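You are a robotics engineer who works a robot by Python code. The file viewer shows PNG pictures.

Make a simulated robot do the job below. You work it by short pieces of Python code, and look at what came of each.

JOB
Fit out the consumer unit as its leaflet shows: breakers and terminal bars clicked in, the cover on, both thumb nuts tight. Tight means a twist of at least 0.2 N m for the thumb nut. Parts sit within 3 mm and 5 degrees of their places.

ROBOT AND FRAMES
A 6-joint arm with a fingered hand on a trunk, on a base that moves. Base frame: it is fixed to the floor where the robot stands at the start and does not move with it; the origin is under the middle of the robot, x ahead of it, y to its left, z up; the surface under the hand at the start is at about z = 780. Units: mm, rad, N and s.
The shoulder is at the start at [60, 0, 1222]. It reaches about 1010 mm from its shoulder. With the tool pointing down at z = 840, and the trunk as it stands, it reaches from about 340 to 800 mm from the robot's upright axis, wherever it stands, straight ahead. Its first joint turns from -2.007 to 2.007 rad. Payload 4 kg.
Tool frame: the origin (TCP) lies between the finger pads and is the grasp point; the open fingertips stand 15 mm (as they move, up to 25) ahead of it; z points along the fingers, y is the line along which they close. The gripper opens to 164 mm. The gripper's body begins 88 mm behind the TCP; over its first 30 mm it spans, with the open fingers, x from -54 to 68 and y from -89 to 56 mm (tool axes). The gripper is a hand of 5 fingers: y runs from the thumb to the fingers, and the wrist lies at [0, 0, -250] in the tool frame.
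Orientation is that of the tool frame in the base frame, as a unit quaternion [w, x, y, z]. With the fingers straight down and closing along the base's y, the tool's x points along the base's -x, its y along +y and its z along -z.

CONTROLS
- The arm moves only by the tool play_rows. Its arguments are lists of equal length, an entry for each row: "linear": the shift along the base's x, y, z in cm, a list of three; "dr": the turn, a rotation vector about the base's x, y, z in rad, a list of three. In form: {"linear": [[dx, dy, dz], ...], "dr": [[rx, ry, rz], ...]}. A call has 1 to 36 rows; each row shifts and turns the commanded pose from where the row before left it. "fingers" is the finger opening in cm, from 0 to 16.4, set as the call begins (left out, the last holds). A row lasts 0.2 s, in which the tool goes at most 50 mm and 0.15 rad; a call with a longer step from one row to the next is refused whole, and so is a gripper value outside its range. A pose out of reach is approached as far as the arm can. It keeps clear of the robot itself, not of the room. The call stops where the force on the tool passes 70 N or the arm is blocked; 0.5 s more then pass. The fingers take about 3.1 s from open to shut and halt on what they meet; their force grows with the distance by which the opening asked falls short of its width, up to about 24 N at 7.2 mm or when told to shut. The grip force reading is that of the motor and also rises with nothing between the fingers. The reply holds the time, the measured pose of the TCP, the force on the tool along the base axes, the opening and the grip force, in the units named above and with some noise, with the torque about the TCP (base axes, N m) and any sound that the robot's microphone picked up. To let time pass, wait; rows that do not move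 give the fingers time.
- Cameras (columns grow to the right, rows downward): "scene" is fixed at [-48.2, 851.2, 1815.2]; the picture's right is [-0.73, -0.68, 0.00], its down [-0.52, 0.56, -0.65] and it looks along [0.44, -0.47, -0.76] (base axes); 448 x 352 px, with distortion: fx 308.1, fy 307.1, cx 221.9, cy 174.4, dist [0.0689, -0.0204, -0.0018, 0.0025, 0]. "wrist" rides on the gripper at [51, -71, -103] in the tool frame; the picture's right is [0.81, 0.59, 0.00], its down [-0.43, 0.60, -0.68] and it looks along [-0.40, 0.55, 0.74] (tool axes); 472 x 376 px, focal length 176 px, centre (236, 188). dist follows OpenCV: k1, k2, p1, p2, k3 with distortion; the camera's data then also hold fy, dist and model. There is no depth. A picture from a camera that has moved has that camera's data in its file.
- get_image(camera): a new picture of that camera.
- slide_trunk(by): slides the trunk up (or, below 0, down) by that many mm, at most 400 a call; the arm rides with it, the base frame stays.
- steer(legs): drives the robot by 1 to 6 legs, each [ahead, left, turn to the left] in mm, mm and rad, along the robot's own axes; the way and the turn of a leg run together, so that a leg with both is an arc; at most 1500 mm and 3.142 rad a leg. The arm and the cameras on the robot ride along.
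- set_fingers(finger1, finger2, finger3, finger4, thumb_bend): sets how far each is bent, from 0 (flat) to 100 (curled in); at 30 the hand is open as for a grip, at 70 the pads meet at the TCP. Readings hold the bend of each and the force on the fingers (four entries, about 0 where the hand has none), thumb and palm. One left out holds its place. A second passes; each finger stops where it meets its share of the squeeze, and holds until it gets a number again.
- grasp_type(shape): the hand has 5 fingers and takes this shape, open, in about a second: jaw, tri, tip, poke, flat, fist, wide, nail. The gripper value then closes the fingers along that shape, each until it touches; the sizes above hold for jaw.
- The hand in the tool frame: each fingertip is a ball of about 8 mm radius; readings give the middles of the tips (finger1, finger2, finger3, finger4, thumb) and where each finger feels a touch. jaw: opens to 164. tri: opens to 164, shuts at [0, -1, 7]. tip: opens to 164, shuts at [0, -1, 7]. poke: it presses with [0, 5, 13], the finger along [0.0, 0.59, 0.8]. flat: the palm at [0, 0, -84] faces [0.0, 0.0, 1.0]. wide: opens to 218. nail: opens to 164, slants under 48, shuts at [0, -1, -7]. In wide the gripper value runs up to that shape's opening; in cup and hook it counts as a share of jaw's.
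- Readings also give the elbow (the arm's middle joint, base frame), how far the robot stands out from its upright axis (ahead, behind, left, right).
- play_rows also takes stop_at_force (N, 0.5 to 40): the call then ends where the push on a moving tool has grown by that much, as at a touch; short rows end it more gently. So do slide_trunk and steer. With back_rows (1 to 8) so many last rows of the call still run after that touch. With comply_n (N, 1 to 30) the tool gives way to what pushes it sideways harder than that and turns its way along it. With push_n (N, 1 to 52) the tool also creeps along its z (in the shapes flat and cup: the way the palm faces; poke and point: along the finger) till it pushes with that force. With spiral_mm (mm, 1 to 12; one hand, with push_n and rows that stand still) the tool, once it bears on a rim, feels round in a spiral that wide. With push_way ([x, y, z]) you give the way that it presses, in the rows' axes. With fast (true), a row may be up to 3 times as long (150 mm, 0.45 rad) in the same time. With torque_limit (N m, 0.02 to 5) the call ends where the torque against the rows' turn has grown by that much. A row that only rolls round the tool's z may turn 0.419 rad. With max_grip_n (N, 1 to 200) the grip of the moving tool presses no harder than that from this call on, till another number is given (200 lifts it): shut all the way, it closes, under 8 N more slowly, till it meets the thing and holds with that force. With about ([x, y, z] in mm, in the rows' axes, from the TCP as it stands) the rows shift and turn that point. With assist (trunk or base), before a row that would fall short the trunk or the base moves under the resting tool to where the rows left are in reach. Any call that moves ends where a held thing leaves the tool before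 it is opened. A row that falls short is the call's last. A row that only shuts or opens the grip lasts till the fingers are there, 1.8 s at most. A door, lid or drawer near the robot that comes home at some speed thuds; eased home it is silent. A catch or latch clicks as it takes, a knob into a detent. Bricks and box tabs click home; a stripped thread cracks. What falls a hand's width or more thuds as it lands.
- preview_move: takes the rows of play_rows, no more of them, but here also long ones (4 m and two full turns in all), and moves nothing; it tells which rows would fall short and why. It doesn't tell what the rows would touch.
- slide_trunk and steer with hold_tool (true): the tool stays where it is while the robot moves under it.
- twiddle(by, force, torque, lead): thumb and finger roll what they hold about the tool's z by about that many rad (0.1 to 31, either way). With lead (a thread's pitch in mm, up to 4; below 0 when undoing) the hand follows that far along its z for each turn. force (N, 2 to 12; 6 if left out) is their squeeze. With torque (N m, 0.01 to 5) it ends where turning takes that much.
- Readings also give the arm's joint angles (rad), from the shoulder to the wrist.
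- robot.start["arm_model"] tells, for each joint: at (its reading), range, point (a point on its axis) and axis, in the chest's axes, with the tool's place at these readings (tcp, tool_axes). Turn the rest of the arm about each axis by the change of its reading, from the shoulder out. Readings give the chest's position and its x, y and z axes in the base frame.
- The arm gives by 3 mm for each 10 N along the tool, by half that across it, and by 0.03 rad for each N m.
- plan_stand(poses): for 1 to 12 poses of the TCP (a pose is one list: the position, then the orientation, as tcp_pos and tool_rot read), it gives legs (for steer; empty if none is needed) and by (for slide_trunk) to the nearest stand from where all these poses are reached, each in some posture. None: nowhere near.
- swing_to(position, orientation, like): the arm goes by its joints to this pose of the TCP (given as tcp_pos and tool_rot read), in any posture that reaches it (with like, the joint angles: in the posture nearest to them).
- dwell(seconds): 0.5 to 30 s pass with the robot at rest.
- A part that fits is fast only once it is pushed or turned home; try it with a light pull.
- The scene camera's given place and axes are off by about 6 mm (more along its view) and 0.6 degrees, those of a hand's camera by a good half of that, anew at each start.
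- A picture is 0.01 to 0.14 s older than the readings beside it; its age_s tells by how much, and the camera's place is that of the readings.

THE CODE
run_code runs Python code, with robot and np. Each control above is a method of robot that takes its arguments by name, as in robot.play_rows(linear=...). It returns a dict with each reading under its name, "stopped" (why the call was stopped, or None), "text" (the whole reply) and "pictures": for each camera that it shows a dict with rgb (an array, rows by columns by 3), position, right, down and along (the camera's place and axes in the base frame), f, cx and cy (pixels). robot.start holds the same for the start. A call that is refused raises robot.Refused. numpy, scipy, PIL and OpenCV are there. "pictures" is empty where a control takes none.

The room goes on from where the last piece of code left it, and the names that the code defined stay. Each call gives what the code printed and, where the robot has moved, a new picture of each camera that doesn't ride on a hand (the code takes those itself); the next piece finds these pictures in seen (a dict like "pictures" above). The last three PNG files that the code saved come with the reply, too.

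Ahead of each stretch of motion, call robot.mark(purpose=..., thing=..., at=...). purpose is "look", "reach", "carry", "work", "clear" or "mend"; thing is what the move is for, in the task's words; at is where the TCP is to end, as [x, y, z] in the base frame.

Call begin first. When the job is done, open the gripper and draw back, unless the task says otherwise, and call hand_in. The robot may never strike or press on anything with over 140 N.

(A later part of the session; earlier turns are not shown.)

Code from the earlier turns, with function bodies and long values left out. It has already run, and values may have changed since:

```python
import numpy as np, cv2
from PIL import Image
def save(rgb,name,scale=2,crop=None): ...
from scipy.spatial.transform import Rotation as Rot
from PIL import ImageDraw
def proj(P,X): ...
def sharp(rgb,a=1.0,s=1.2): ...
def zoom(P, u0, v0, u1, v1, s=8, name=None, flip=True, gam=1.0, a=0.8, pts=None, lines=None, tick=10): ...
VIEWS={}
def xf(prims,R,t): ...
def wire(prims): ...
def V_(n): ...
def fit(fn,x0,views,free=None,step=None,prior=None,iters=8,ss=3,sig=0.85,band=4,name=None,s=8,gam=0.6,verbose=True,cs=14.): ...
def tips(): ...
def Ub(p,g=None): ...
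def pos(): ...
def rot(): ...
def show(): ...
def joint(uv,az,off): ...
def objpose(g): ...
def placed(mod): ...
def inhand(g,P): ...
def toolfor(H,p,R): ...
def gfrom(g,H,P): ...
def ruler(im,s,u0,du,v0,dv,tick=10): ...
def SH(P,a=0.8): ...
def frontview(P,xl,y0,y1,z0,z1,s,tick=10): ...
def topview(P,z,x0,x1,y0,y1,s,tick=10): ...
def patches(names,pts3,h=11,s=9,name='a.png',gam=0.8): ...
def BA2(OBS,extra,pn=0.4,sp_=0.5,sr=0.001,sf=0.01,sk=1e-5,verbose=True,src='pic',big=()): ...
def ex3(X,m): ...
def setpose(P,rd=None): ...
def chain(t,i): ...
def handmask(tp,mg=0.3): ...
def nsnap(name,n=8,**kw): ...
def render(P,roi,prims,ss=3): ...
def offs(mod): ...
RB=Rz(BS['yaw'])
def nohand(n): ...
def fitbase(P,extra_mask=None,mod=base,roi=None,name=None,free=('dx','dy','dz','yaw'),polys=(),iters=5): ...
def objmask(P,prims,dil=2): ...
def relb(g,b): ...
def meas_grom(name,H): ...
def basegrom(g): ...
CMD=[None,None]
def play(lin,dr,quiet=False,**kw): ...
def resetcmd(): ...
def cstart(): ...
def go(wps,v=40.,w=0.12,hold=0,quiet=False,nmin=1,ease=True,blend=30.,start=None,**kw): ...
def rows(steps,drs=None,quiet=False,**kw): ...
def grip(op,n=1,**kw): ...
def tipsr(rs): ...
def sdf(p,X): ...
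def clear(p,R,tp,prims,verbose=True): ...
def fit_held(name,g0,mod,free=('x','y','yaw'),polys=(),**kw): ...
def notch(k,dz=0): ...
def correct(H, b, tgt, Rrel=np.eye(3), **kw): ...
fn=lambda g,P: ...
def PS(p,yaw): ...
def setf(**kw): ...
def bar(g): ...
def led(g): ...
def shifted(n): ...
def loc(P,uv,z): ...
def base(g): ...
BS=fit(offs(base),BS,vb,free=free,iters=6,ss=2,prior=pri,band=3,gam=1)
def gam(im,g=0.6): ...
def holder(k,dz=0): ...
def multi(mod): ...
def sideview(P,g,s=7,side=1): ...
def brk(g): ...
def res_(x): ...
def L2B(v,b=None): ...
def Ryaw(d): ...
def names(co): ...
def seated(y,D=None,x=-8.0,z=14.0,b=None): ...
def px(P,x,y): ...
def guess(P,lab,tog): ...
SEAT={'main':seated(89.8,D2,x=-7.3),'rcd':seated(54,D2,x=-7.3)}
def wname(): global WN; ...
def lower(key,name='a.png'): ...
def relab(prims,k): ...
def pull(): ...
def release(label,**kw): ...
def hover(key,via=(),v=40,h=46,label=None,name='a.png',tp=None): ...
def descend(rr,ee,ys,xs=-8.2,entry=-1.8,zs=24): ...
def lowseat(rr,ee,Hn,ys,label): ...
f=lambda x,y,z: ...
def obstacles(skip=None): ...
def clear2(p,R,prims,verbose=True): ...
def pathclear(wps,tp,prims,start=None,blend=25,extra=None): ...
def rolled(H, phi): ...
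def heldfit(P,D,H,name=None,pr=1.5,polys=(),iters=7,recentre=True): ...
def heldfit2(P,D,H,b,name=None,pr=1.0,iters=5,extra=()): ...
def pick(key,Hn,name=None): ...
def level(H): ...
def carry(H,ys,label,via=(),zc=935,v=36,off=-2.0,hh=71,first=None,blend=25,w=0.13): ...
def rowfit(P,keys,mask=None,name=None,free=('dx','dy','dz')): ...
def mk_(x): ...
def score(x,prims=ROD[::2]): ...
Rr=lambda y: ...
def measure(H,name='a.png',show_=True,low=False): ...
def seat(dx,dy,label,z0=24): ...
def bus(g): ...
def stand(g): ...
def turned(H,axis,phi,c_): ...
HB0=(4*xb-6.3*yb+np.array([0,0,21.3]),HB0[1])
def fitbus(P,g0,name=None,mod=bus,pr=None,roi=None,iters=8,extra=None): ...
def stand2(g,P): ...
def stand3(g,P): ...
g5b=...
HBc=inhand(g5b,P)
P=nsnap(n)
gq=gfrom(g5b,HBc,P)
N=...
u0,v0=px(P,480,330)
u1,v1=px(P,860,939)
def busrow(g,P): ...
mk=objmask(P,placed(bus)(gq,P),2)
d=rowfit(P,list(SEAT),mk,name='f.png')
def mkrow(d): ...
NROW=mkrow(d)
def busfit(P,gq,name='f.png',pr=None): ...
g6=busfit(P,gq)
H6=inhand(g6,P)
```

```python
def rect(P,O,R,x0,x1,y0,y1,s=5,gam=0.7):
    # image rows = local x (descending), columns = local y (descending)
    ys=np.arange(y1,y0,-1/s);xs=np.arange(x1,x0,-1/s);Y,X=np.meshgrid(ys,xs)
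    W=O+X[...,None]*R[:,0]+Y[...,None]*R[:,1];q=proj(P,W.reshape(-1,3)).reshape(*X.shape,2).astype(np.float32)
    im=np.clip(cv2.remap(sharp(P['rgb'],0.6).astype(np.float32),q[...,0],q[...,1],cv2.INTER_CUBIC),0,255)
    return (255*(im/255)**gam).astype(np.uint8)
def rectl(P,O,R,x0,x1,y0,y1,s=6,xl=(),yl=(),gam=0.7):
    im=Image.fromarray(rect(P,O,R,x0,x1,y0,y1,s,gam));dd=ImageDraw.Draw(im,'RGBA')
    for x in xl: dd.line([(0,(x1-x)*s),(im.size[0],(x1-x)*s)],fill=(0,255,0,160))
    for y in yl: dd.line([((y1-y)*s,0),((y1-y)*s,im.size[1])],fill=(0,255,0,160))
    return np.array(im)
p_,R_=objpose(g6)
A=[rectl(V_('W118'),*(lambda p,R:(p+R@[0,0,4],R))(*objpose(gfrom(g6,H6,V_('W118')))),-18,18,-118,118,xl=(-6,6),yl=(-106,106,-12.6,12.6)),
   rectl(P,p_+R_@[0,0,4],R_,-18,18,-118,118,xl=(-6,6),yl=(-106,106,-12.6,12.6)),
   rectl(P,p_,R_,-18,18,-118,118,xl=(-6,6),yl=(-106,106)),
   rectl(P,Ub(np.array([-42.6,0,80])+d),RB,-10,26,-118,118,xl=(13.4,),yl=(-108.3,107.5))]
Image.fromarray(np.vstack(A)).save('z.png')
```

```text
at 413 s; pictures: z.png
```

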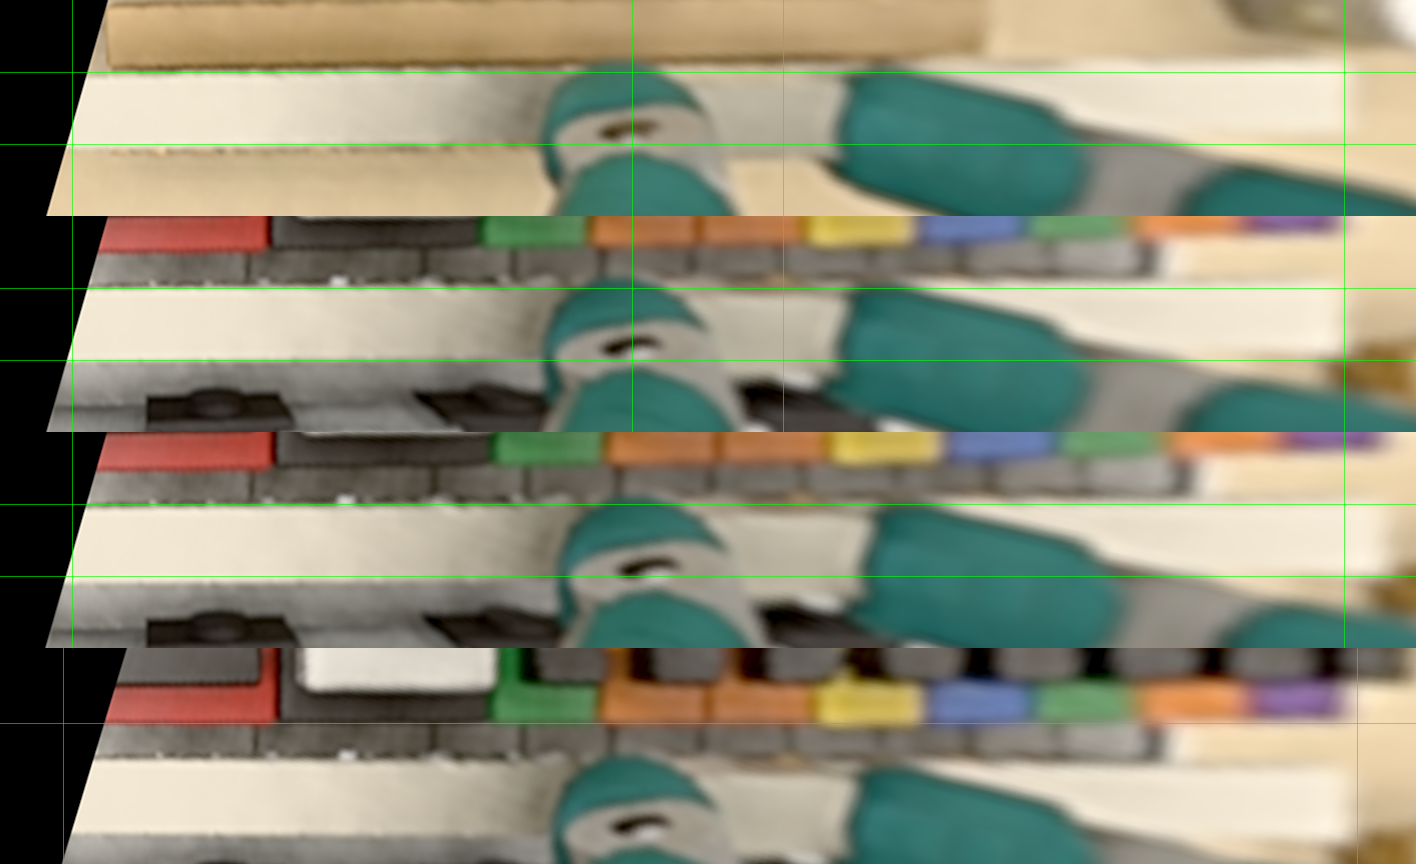

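```python
def bustarget(H,h,d,x=-42.6,y=-0.3,rx=0.3,ry=0,yaw=0):
    return toolfor(H,Ub(np.array([x,y,56.6+h])+d),RB@Rot.from_euler('xyz',[rx,ry,yaw],degrees=True).as_matrix())
pt,Rt=bustarget(H6,14.0,d,ry=0.7,yaw=-0.05)
robot.mark(purpose='carry',thing='busbar',at=(pt-[0,0,14]).round().tolist())
print(pt,CMD[0],P['pt'])
r=go([(pt,Rt)],v=3,w=0.01,hold=2,start=(P['pt'],P['Rt']));tips()
n=wname();P=nsnap(n);print(n)
gq=gfrom(g6,H6,P);relb(gq,BS)
d=rowfit(P,list(SEAT),objmask(P,placed(bus)(gq,P),2));NROW=mkrow(d)
g7=busfit(P,gq);relb(g7,BS);H7=inhand(g7,P);print(H7[0],Rot.from_matrix(HB0[1].T@H7[1]).as_euler('xyz',degrees=True))
def ends(g):
    for e in (-104,0,104):
        p_,R_=objpose(g);print(e,(RB.T@(p_+R_@[0,e,-12.5]-Ub([0,0,0]))-d).round(2))
ends(g7)
def busview(g,P):
    p_,R_=objpose(g)
    A=[rectl(P,p_+R_@[0,0,4],R_,-18,18,-118,118,xl=(-6,6),yl=(-106,106,-12.6,12.6)),
       rectl(P,Ub(np.array([-42.6,0,80])+d),RB,-10,26,-118,118,xl=(13.4,),yl=(-108.3,107.5)),
       rectl(P,Ub(np.array([-42.6,0,56.6])+d),RB,-18,18,-118,118,xl=(2.7,-2.7),yl=(-108.3,107.5))]
    Image.fromarray(np.vstack(A)).save('z.png')
busview(g7,P)
```

```text
[505.59581813 -52.02503651 874.13472696] [505.59330688 -52.51542932 880.60446435] [506.11325039 -52.78299567 880.21942526]
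t 414.2 pos [505.8 -51.6 874.7] rd [506.2, -51.3, 874.5] yaw -156.8 z [ 0.015 -0.042 -0.999] F [-1.0, -0.1, -0.8] M [0.01, -0.01, -0.01] open 100.8 grip 9.2  
   > mean force: [0.35, -0.18, -0.64]
   > touch: [-, -, [-10.3, 16.2, 7.7], -, [-2.1, -7.4, 6.6]]
tips [[112.8, -36.1, -11.3], [65.6, 89.6, -6.7], [-12.8, 21.4, 6.7], [-112.5, -36.5, -11.1], [-0.5, -11.0, 5.9]] bend [1.0, 12.0, 62.0, 0.0, 68.0] ff [0.1, 0.0, 9.0, 0.0, 9.2, 0.1]
W120
in base frame [-42.91  -0.16  71.86] rx ry yaw [ 0.37  1.16 -0.26]
dx=-0.54(0.01) dy=-0.36(0.01) dz=0.87(0.02) rms 7.9
row offset local [-0.56 -0.33  0.87]
x=502.27(0.04) y=-60.32(0.06) z=852.10(0.09) yaw=3.43(0.03) rx=0.16(0.09) ry=2.13(0.23) rms 7.0
in base frame [-42.69  -0.24  71.88] rx ry yaw [ 0.16  2.13 -0.05]
[-6.58598264  5.63593637 22.83972428] [ 2.62363277  2.82795019 -1.65585014]
-104 [ -42.7  -103.88   58.22]
0 [-42.59   0.12  58.52]
104 [-42.49 104.12  58.82]
at 414 s; pictures: scene, w.png, f.png, z.png
```

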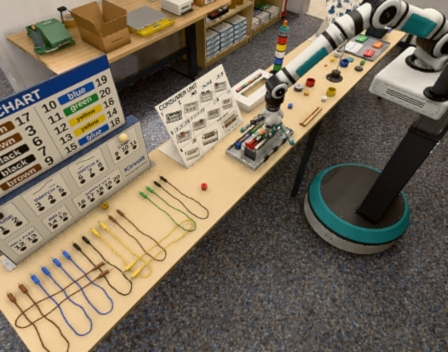

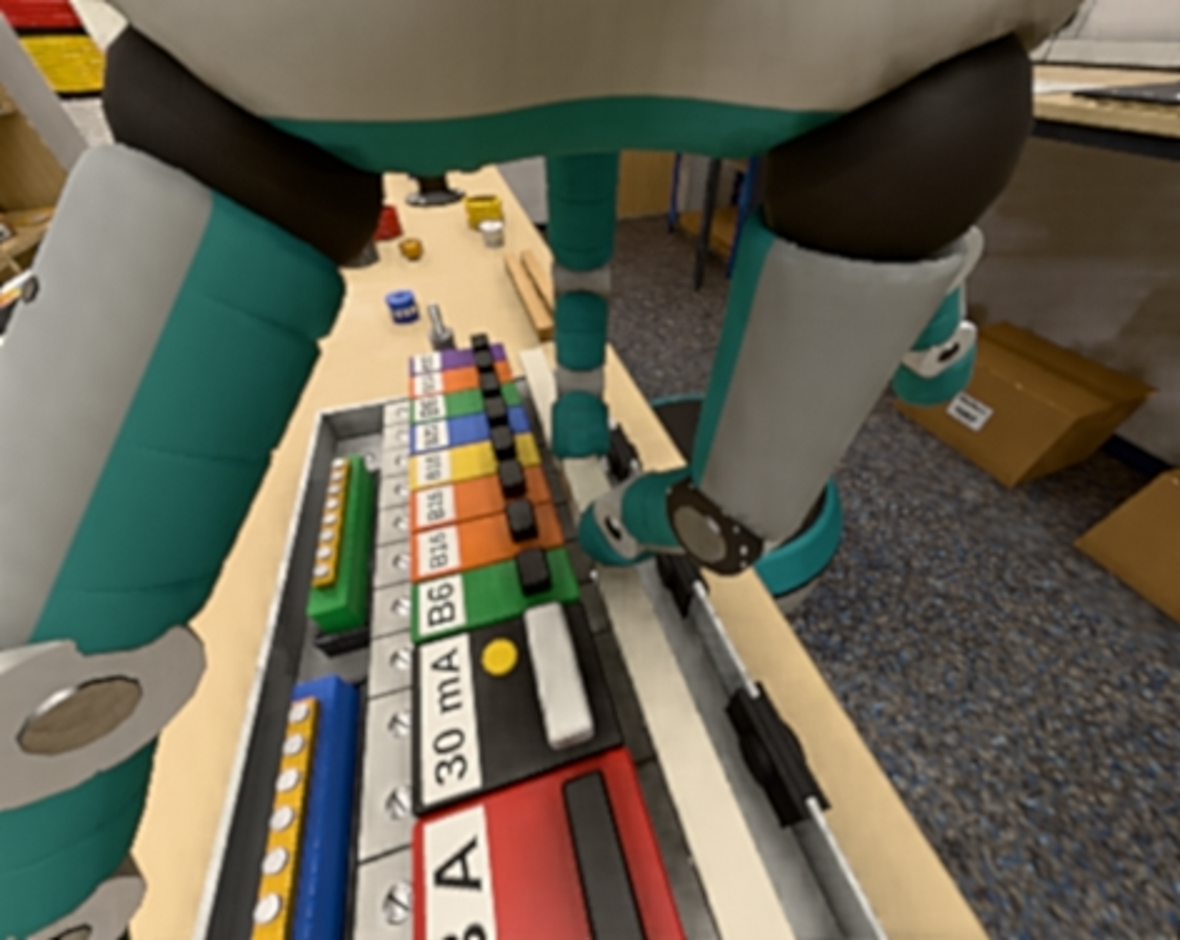

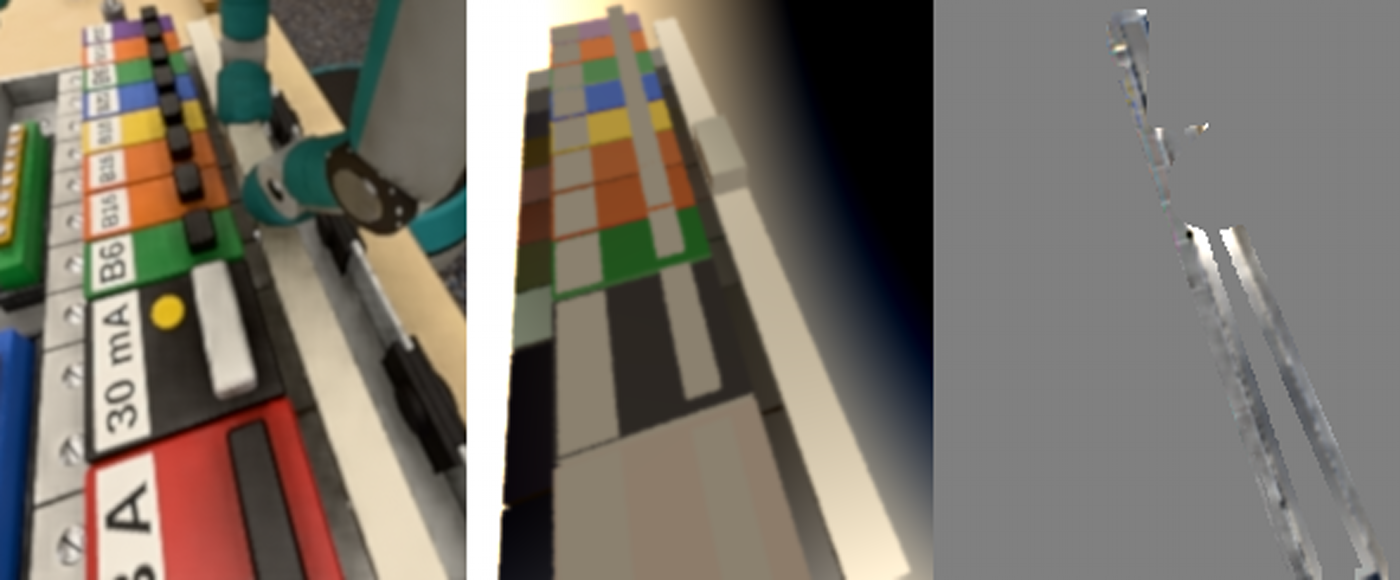

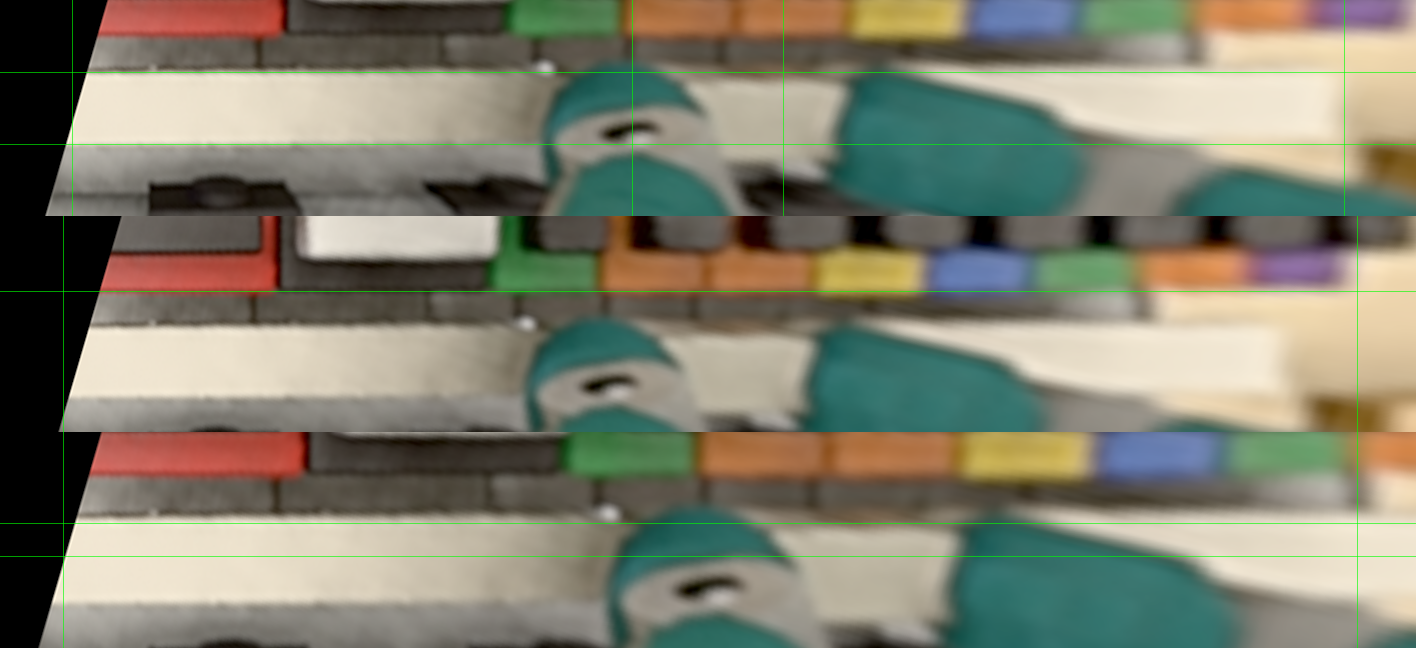

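```python
robot.mark(purpose='carry',thing='busbar',at=[506,-52,858])
z0=P['pt'][2]
r=rows([[0,0,-2]]*9+[[0,0,0]],stop_at_force=3);tips()
n=wname();P=nsnap(n);print(n,'descended',z0-P['pt'][2])
gq=gfrom(g7,H7,P);relb(gq,BS)
```

```text
t 416.8 pos [504.7 -52.1 859.5] rd [504.1, -51.7, 859.7] yaw -156.9 z [ 0.017 -0.045 -0.999] F [-0.3, -0.1, -1.0] M [-0.02, 0.0, 0.03] open 100.8 grip 9.2 STOP stopped in row 10: the force on the tool changed by as much as was asked; the commanded pose now lies on the row's line, as far along as the tool got
   > touch: [-, -, [-10.9, 15.4, 7.3], -, [-3.3, -6.2, 5.9]]
   > stopped in row 10: the force on the tool changed by as much as was asked; the commanded pose now lies on the row's line, as far along as the tool got
tips [[112.8, -36.1, -11.3], [65.6, 89.6, -6.7], [-12.8, 21.4, 6.7], [-112.5, -36.5, -11.1], [-0.5, -11.0, 5.9]] bend [1.0, 12.0, 62.0, 0.0, 68.0] ff [0.1, 0.1, 9.4, 0.0, 8.6, 0.0]
W121 descended 15.131613580212388
in base frame [-43.78  -0.78  56.77] rx ry yaw [-0.02  2.   -0.14]
at 417 s; pictures: scene, w.png
```

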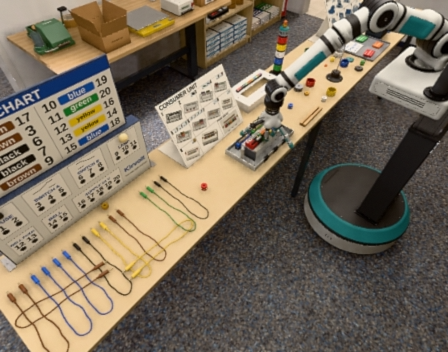

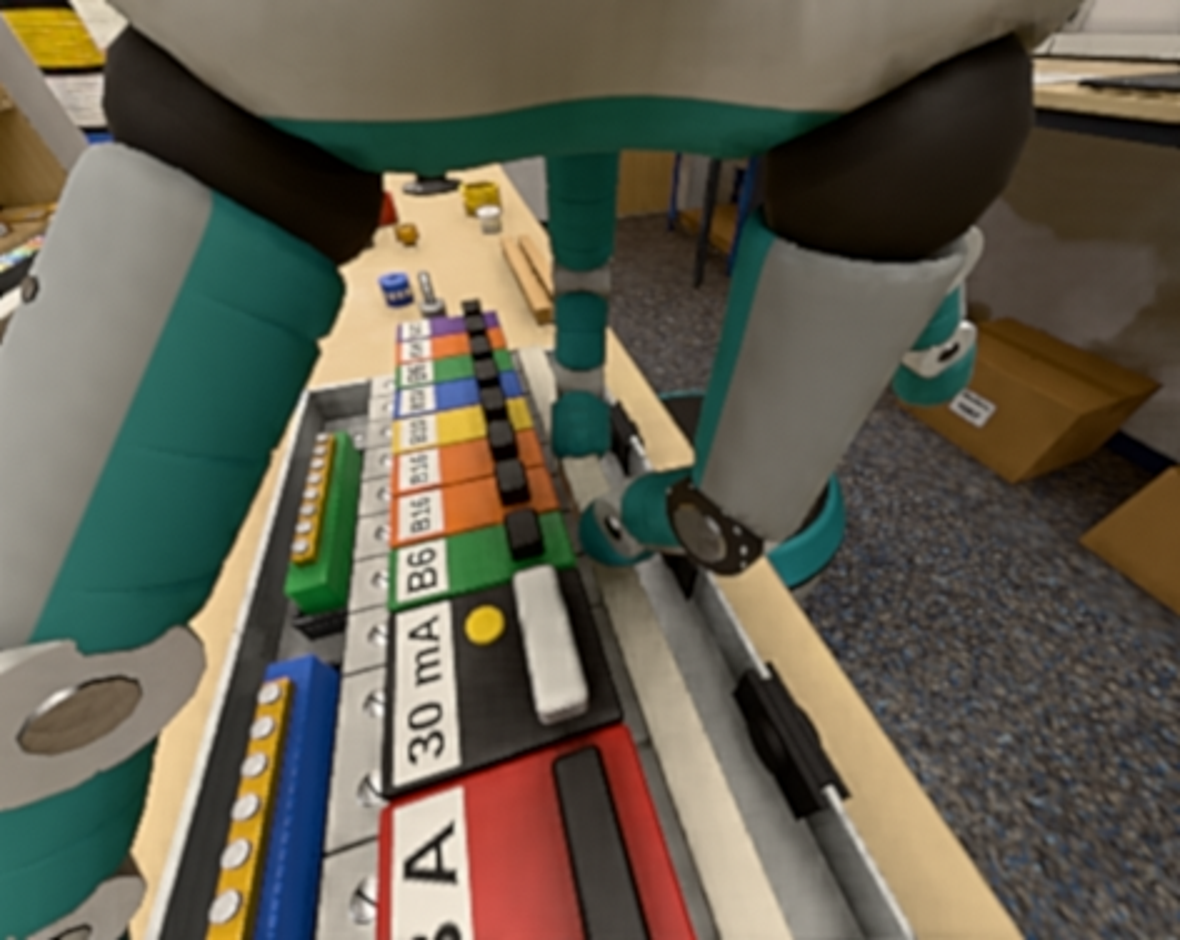

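```python
robot.mark(purpose='work',thing='busbar',at=[505,-52,857])
r=rows([[0,0,0]]*4,push_n=8,push_way=[0,0,-1]);tips()
n=wname();P=nsnap(n);print(n)
gq=gfrom(g7,H7,P);relb(gq,BS)
```

```text
t 418.0 pos [504.9 -51.6 858.4] rd [504.9, -50.9, 858.0] yaw -156.9 z [ 0.018 -0.045 -0.999] F [0.7, -1.8, 6.4] M [-0.12, 0.03, 0.01] open 100.9 grip 11.9  
   > mean force: [0.24, -1.17, 6.15]
   > touch: [-, -, [-12.5, 16.9, 8.6], -, [-1.1, -7.0, 7.4]]
tips [[112.8, -36.1, -11.3], [68.8, 94.7, -10.1], [-12.8, 21.4, 6.7], [-112.5, -36.5, -11.1], [-0.5, -11.0, 5.9]] bend [1.0, 3.0, 62.0, 0.0, 68.0] ff [0.0, 0.0, 13.5, 0.0, 10.5, 0.0]
W122
in base frame [-43.5   -0.24  55.66] rx ry yaw [-0.02  1.96 -0.15]
at 418 s; pictures: scene, w.png
```

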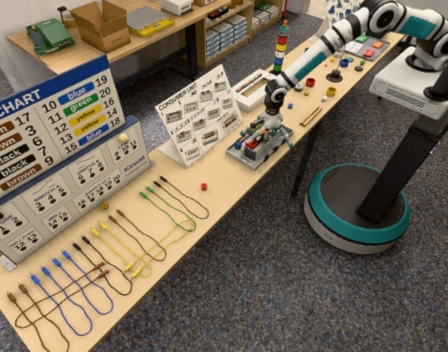

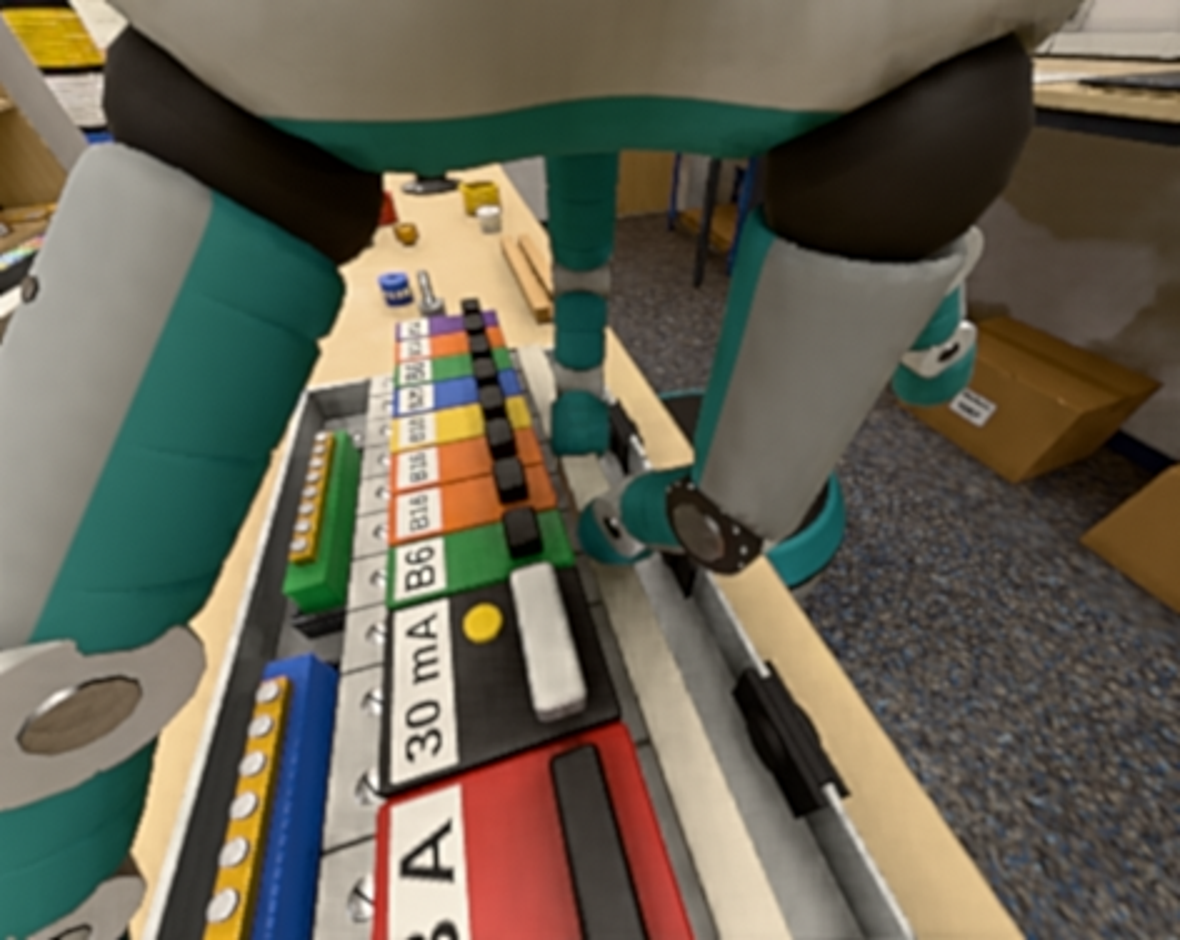

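```python
d=rowfit(P,list(SEAT),objmask(P,placed(bus)(gq,P),2));NROW=mkrow(d)
g8b=busfit(P,dict(gq,z=gq['z']+1),pr={'z':1,'y':0.5,'rx':2,'ry':0.5});relb(g8b,BS);ends(g8b)
busview(g8b,P)
u0,v0=px(P,440,280);u1,v1=px(P,860,939)
zoom(P,min(u0,u1),max(0,min(v0,v1)),max(u0,u1),max(v0,v1),5,'z2.png',gam=0.6)
```

```text
dx=-0.66(0.01) dy=-1.08(0.01) dz=1.34(0.02) rms 8.5
row offset local [-0.73 -1.03  1.34]
x=501.58(0.05) y=-60.18(0.04) z=836.97(0.13) yaw=3.40(0.03) rx=-0.81(0.13) ry=1.81(0.30) rms 7.1
in base frame [-43.37  -0.07  56.75] rx ry yaw [-0.81  1.81 -0.08]
-104 [ -43.14 -103.2    44.39]
0 [-43.04   0.79  42.92]
104 [-42.93 104.78  41.44]
at 418 s; pictures: f.png, z.png, z2.png
```

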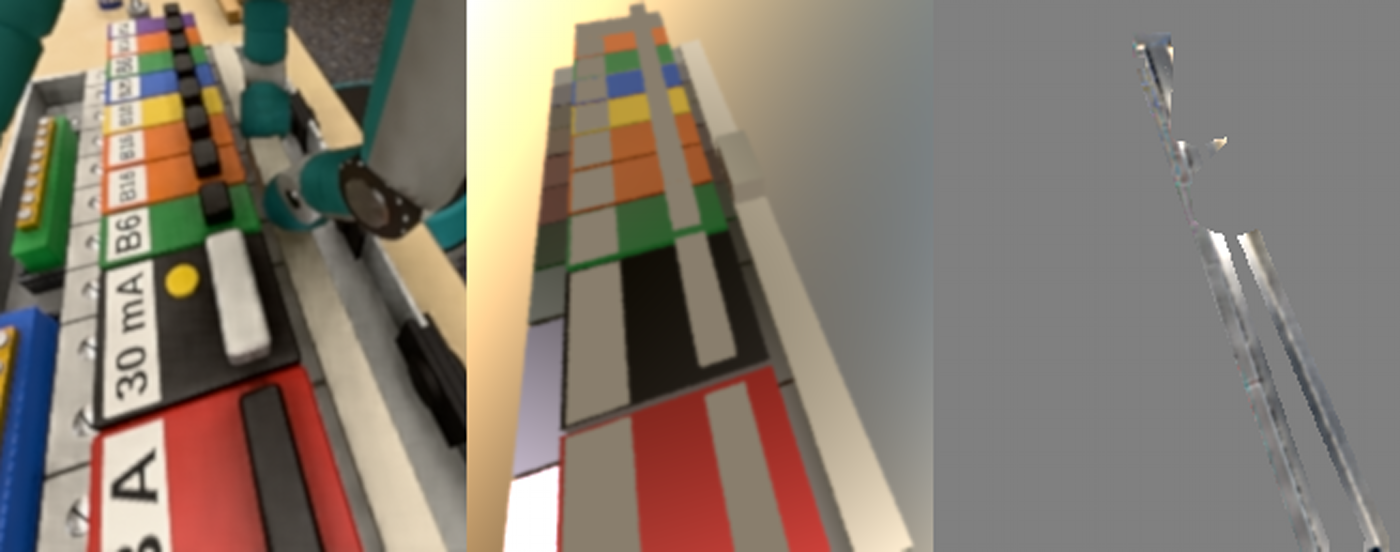

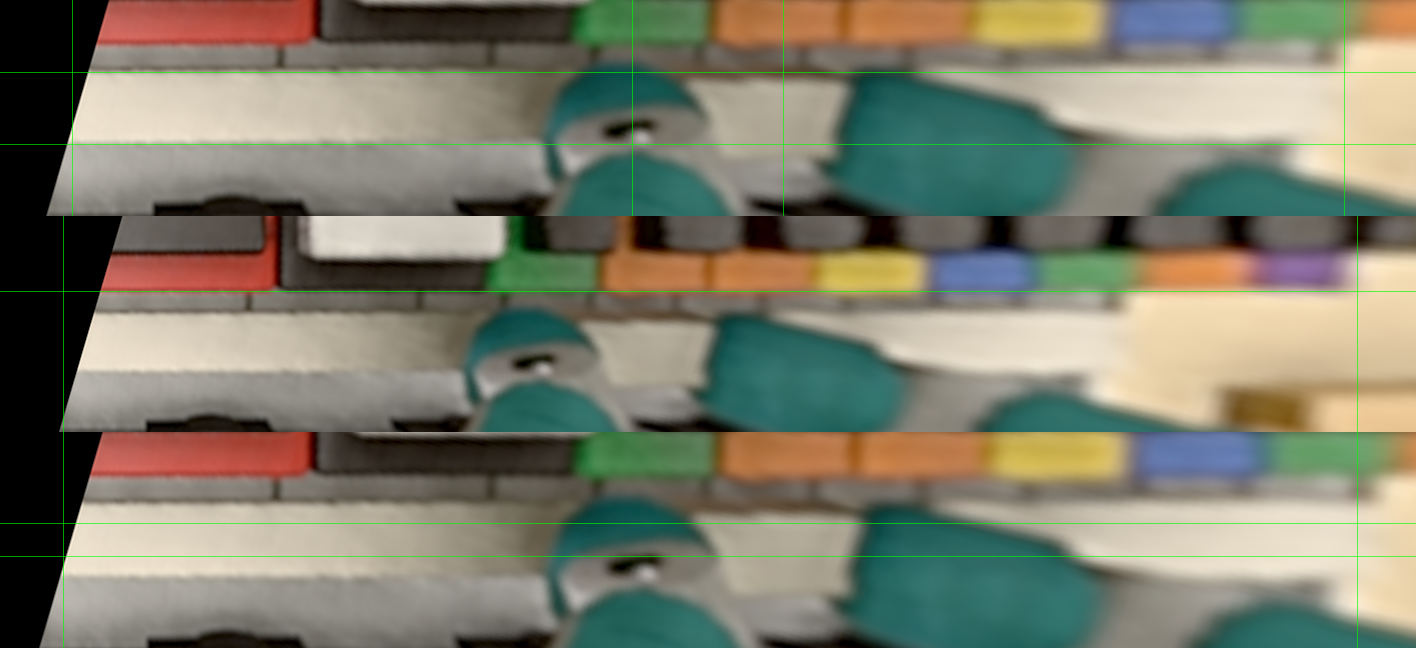

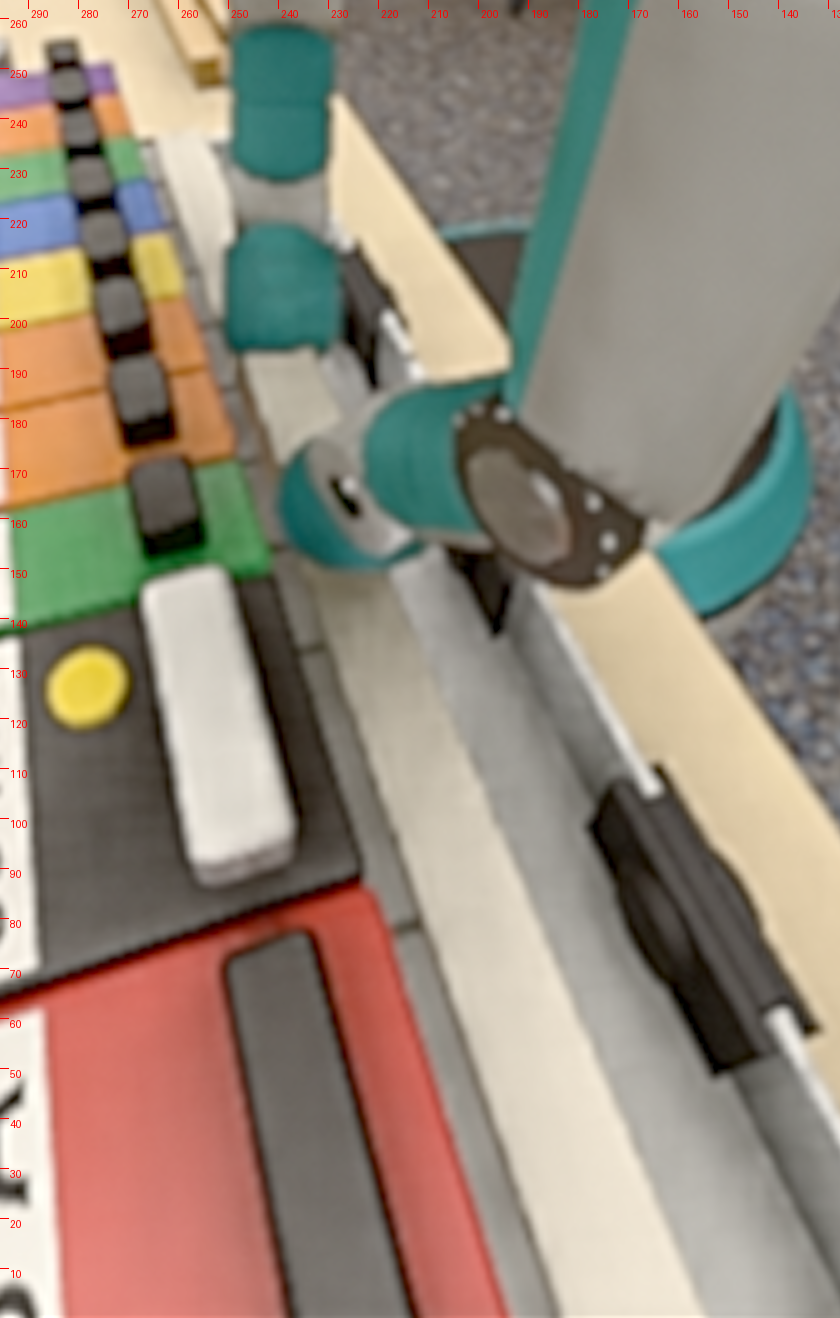

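```python
r=rows([[0,0,0]]*7,push_n=18,push_way=[0,0,-1]);tips()
n=wname();P=nsnap(n);print(n)
gq=gfrom(g7,H7,P);relb(gq,BS)
```

```text
t 419.6 pos [504.9 -50.4 857.8] rd [504.0, -49.3, 858.5] yaw -156.8 z [ 0.016 -0.045 -0.999] F [-1.2, -1.4, 15.8] M [-0.23, 0.14, 0.0] open 100.9 grip 14.9  
   > mean force: [-1.29, -1.22, 15.57]
   > touch: [-, -, [-11.4, 18.7, 11.4], -, [-0.9, -7.6, 8.6]]
tips [[112.8, -36.1, -11.3], [68.8, 94.7, -10.1], [-12.8, 21.3, 7.0], [-112.5, -36.5, -11.1], [0.3, -10.1, 4.9]] bend [1.0, 1.0, 61.0, 0.0, 67.0] ff [0.0, 0.1, 18.0, 0.1, 11.4, 0.0]
W123
in base frame [-43.47   0.92  55.08] rx ry yaw [-0.02  2.06 -0.01]
at 420 s; pictures: scene, w.png
```

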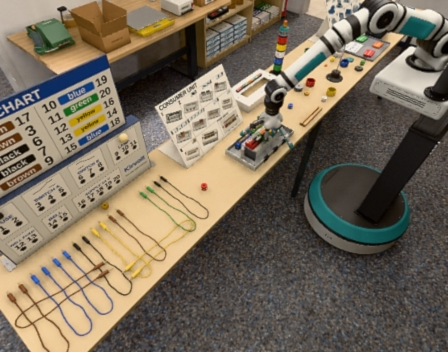

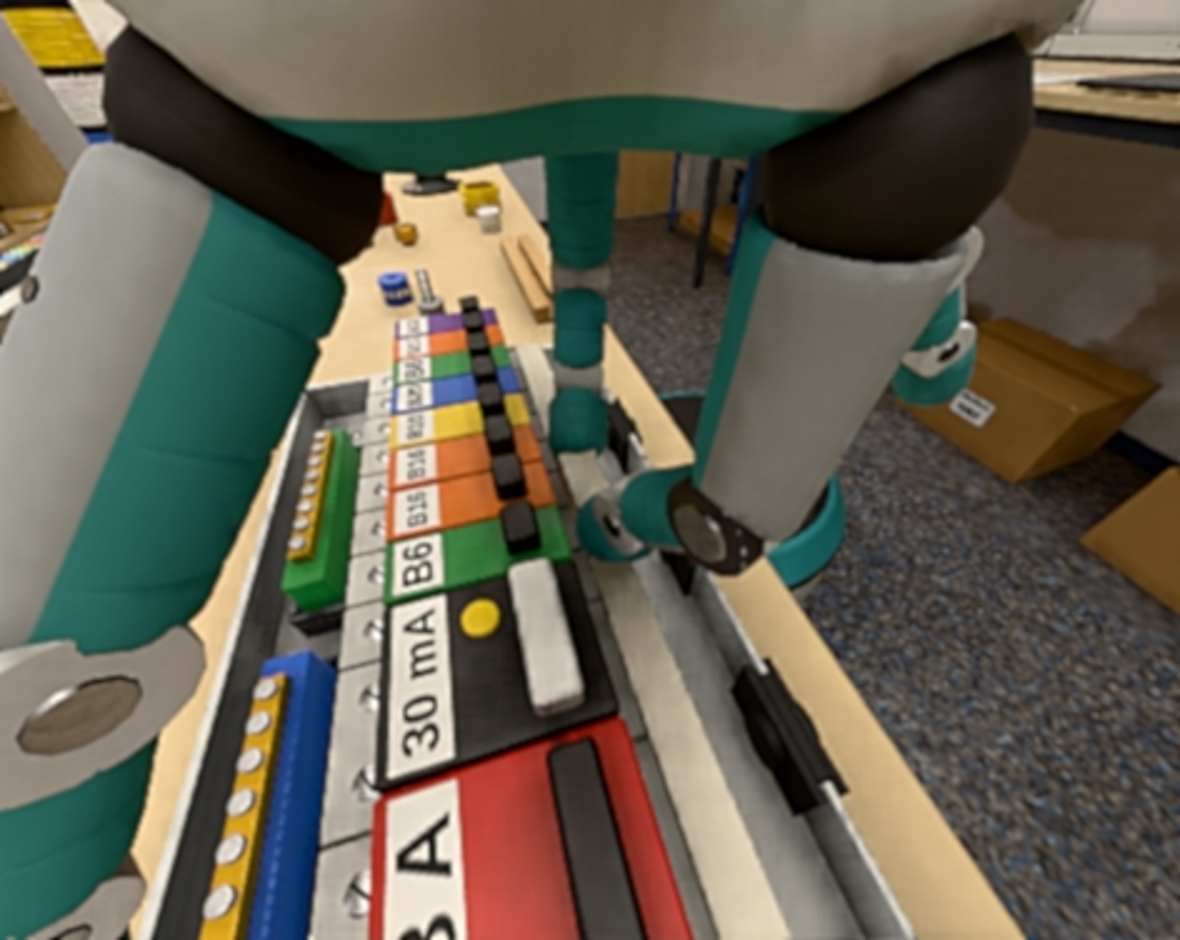

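```python
print([k for k in VIEWS if not k.startswith('W') or len(k)<3])
print([(k,np.round(v['pt']).tolist()) for k,v in VIEWS.items() if v['pt'][2]>960])
import os;print(sorted([f for f in os.listdir('.')]))
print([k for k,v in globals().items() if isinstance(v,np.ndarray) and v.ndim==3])
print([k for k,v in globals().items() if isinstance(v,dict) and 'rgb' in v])
```

```text
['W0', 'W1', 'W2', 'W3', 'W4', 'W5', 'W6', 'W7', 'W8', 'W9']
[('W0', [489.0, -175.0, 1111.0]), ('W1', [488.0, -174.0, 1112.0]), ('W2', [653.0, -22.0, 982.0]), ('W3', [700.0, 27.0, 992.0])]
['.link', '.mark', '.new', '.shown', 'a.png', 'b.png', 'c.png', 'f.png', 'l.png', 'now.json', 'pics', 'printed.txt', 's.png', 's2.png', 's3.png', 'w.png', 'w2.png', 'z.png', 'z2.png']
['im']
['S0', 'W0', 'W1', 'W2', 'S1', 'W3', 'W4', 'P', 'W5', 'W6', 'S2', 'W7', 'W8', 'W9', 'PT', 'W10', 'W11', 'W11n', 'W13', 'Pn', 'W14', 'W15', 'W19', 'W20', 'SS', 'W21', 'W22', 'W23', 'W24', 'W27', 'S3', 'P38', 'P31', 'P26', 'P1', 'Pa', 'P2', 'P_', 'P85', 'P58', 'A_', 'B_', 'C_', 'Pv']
at 420 s; pictures: none, as the robot has not moved
```

```python
save(sharp(VIEWS['W3']['rgb'],0.8)[::-1,::-1],'a.png',3)
save(sharp(VIEWS['W2']['rgb'],0.8)[::-1,::-1],'b.png',3)
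Image.open('l.png').save('c.png')
```

```text
at 420 s; pictures: a.png, b.png, c.png
```

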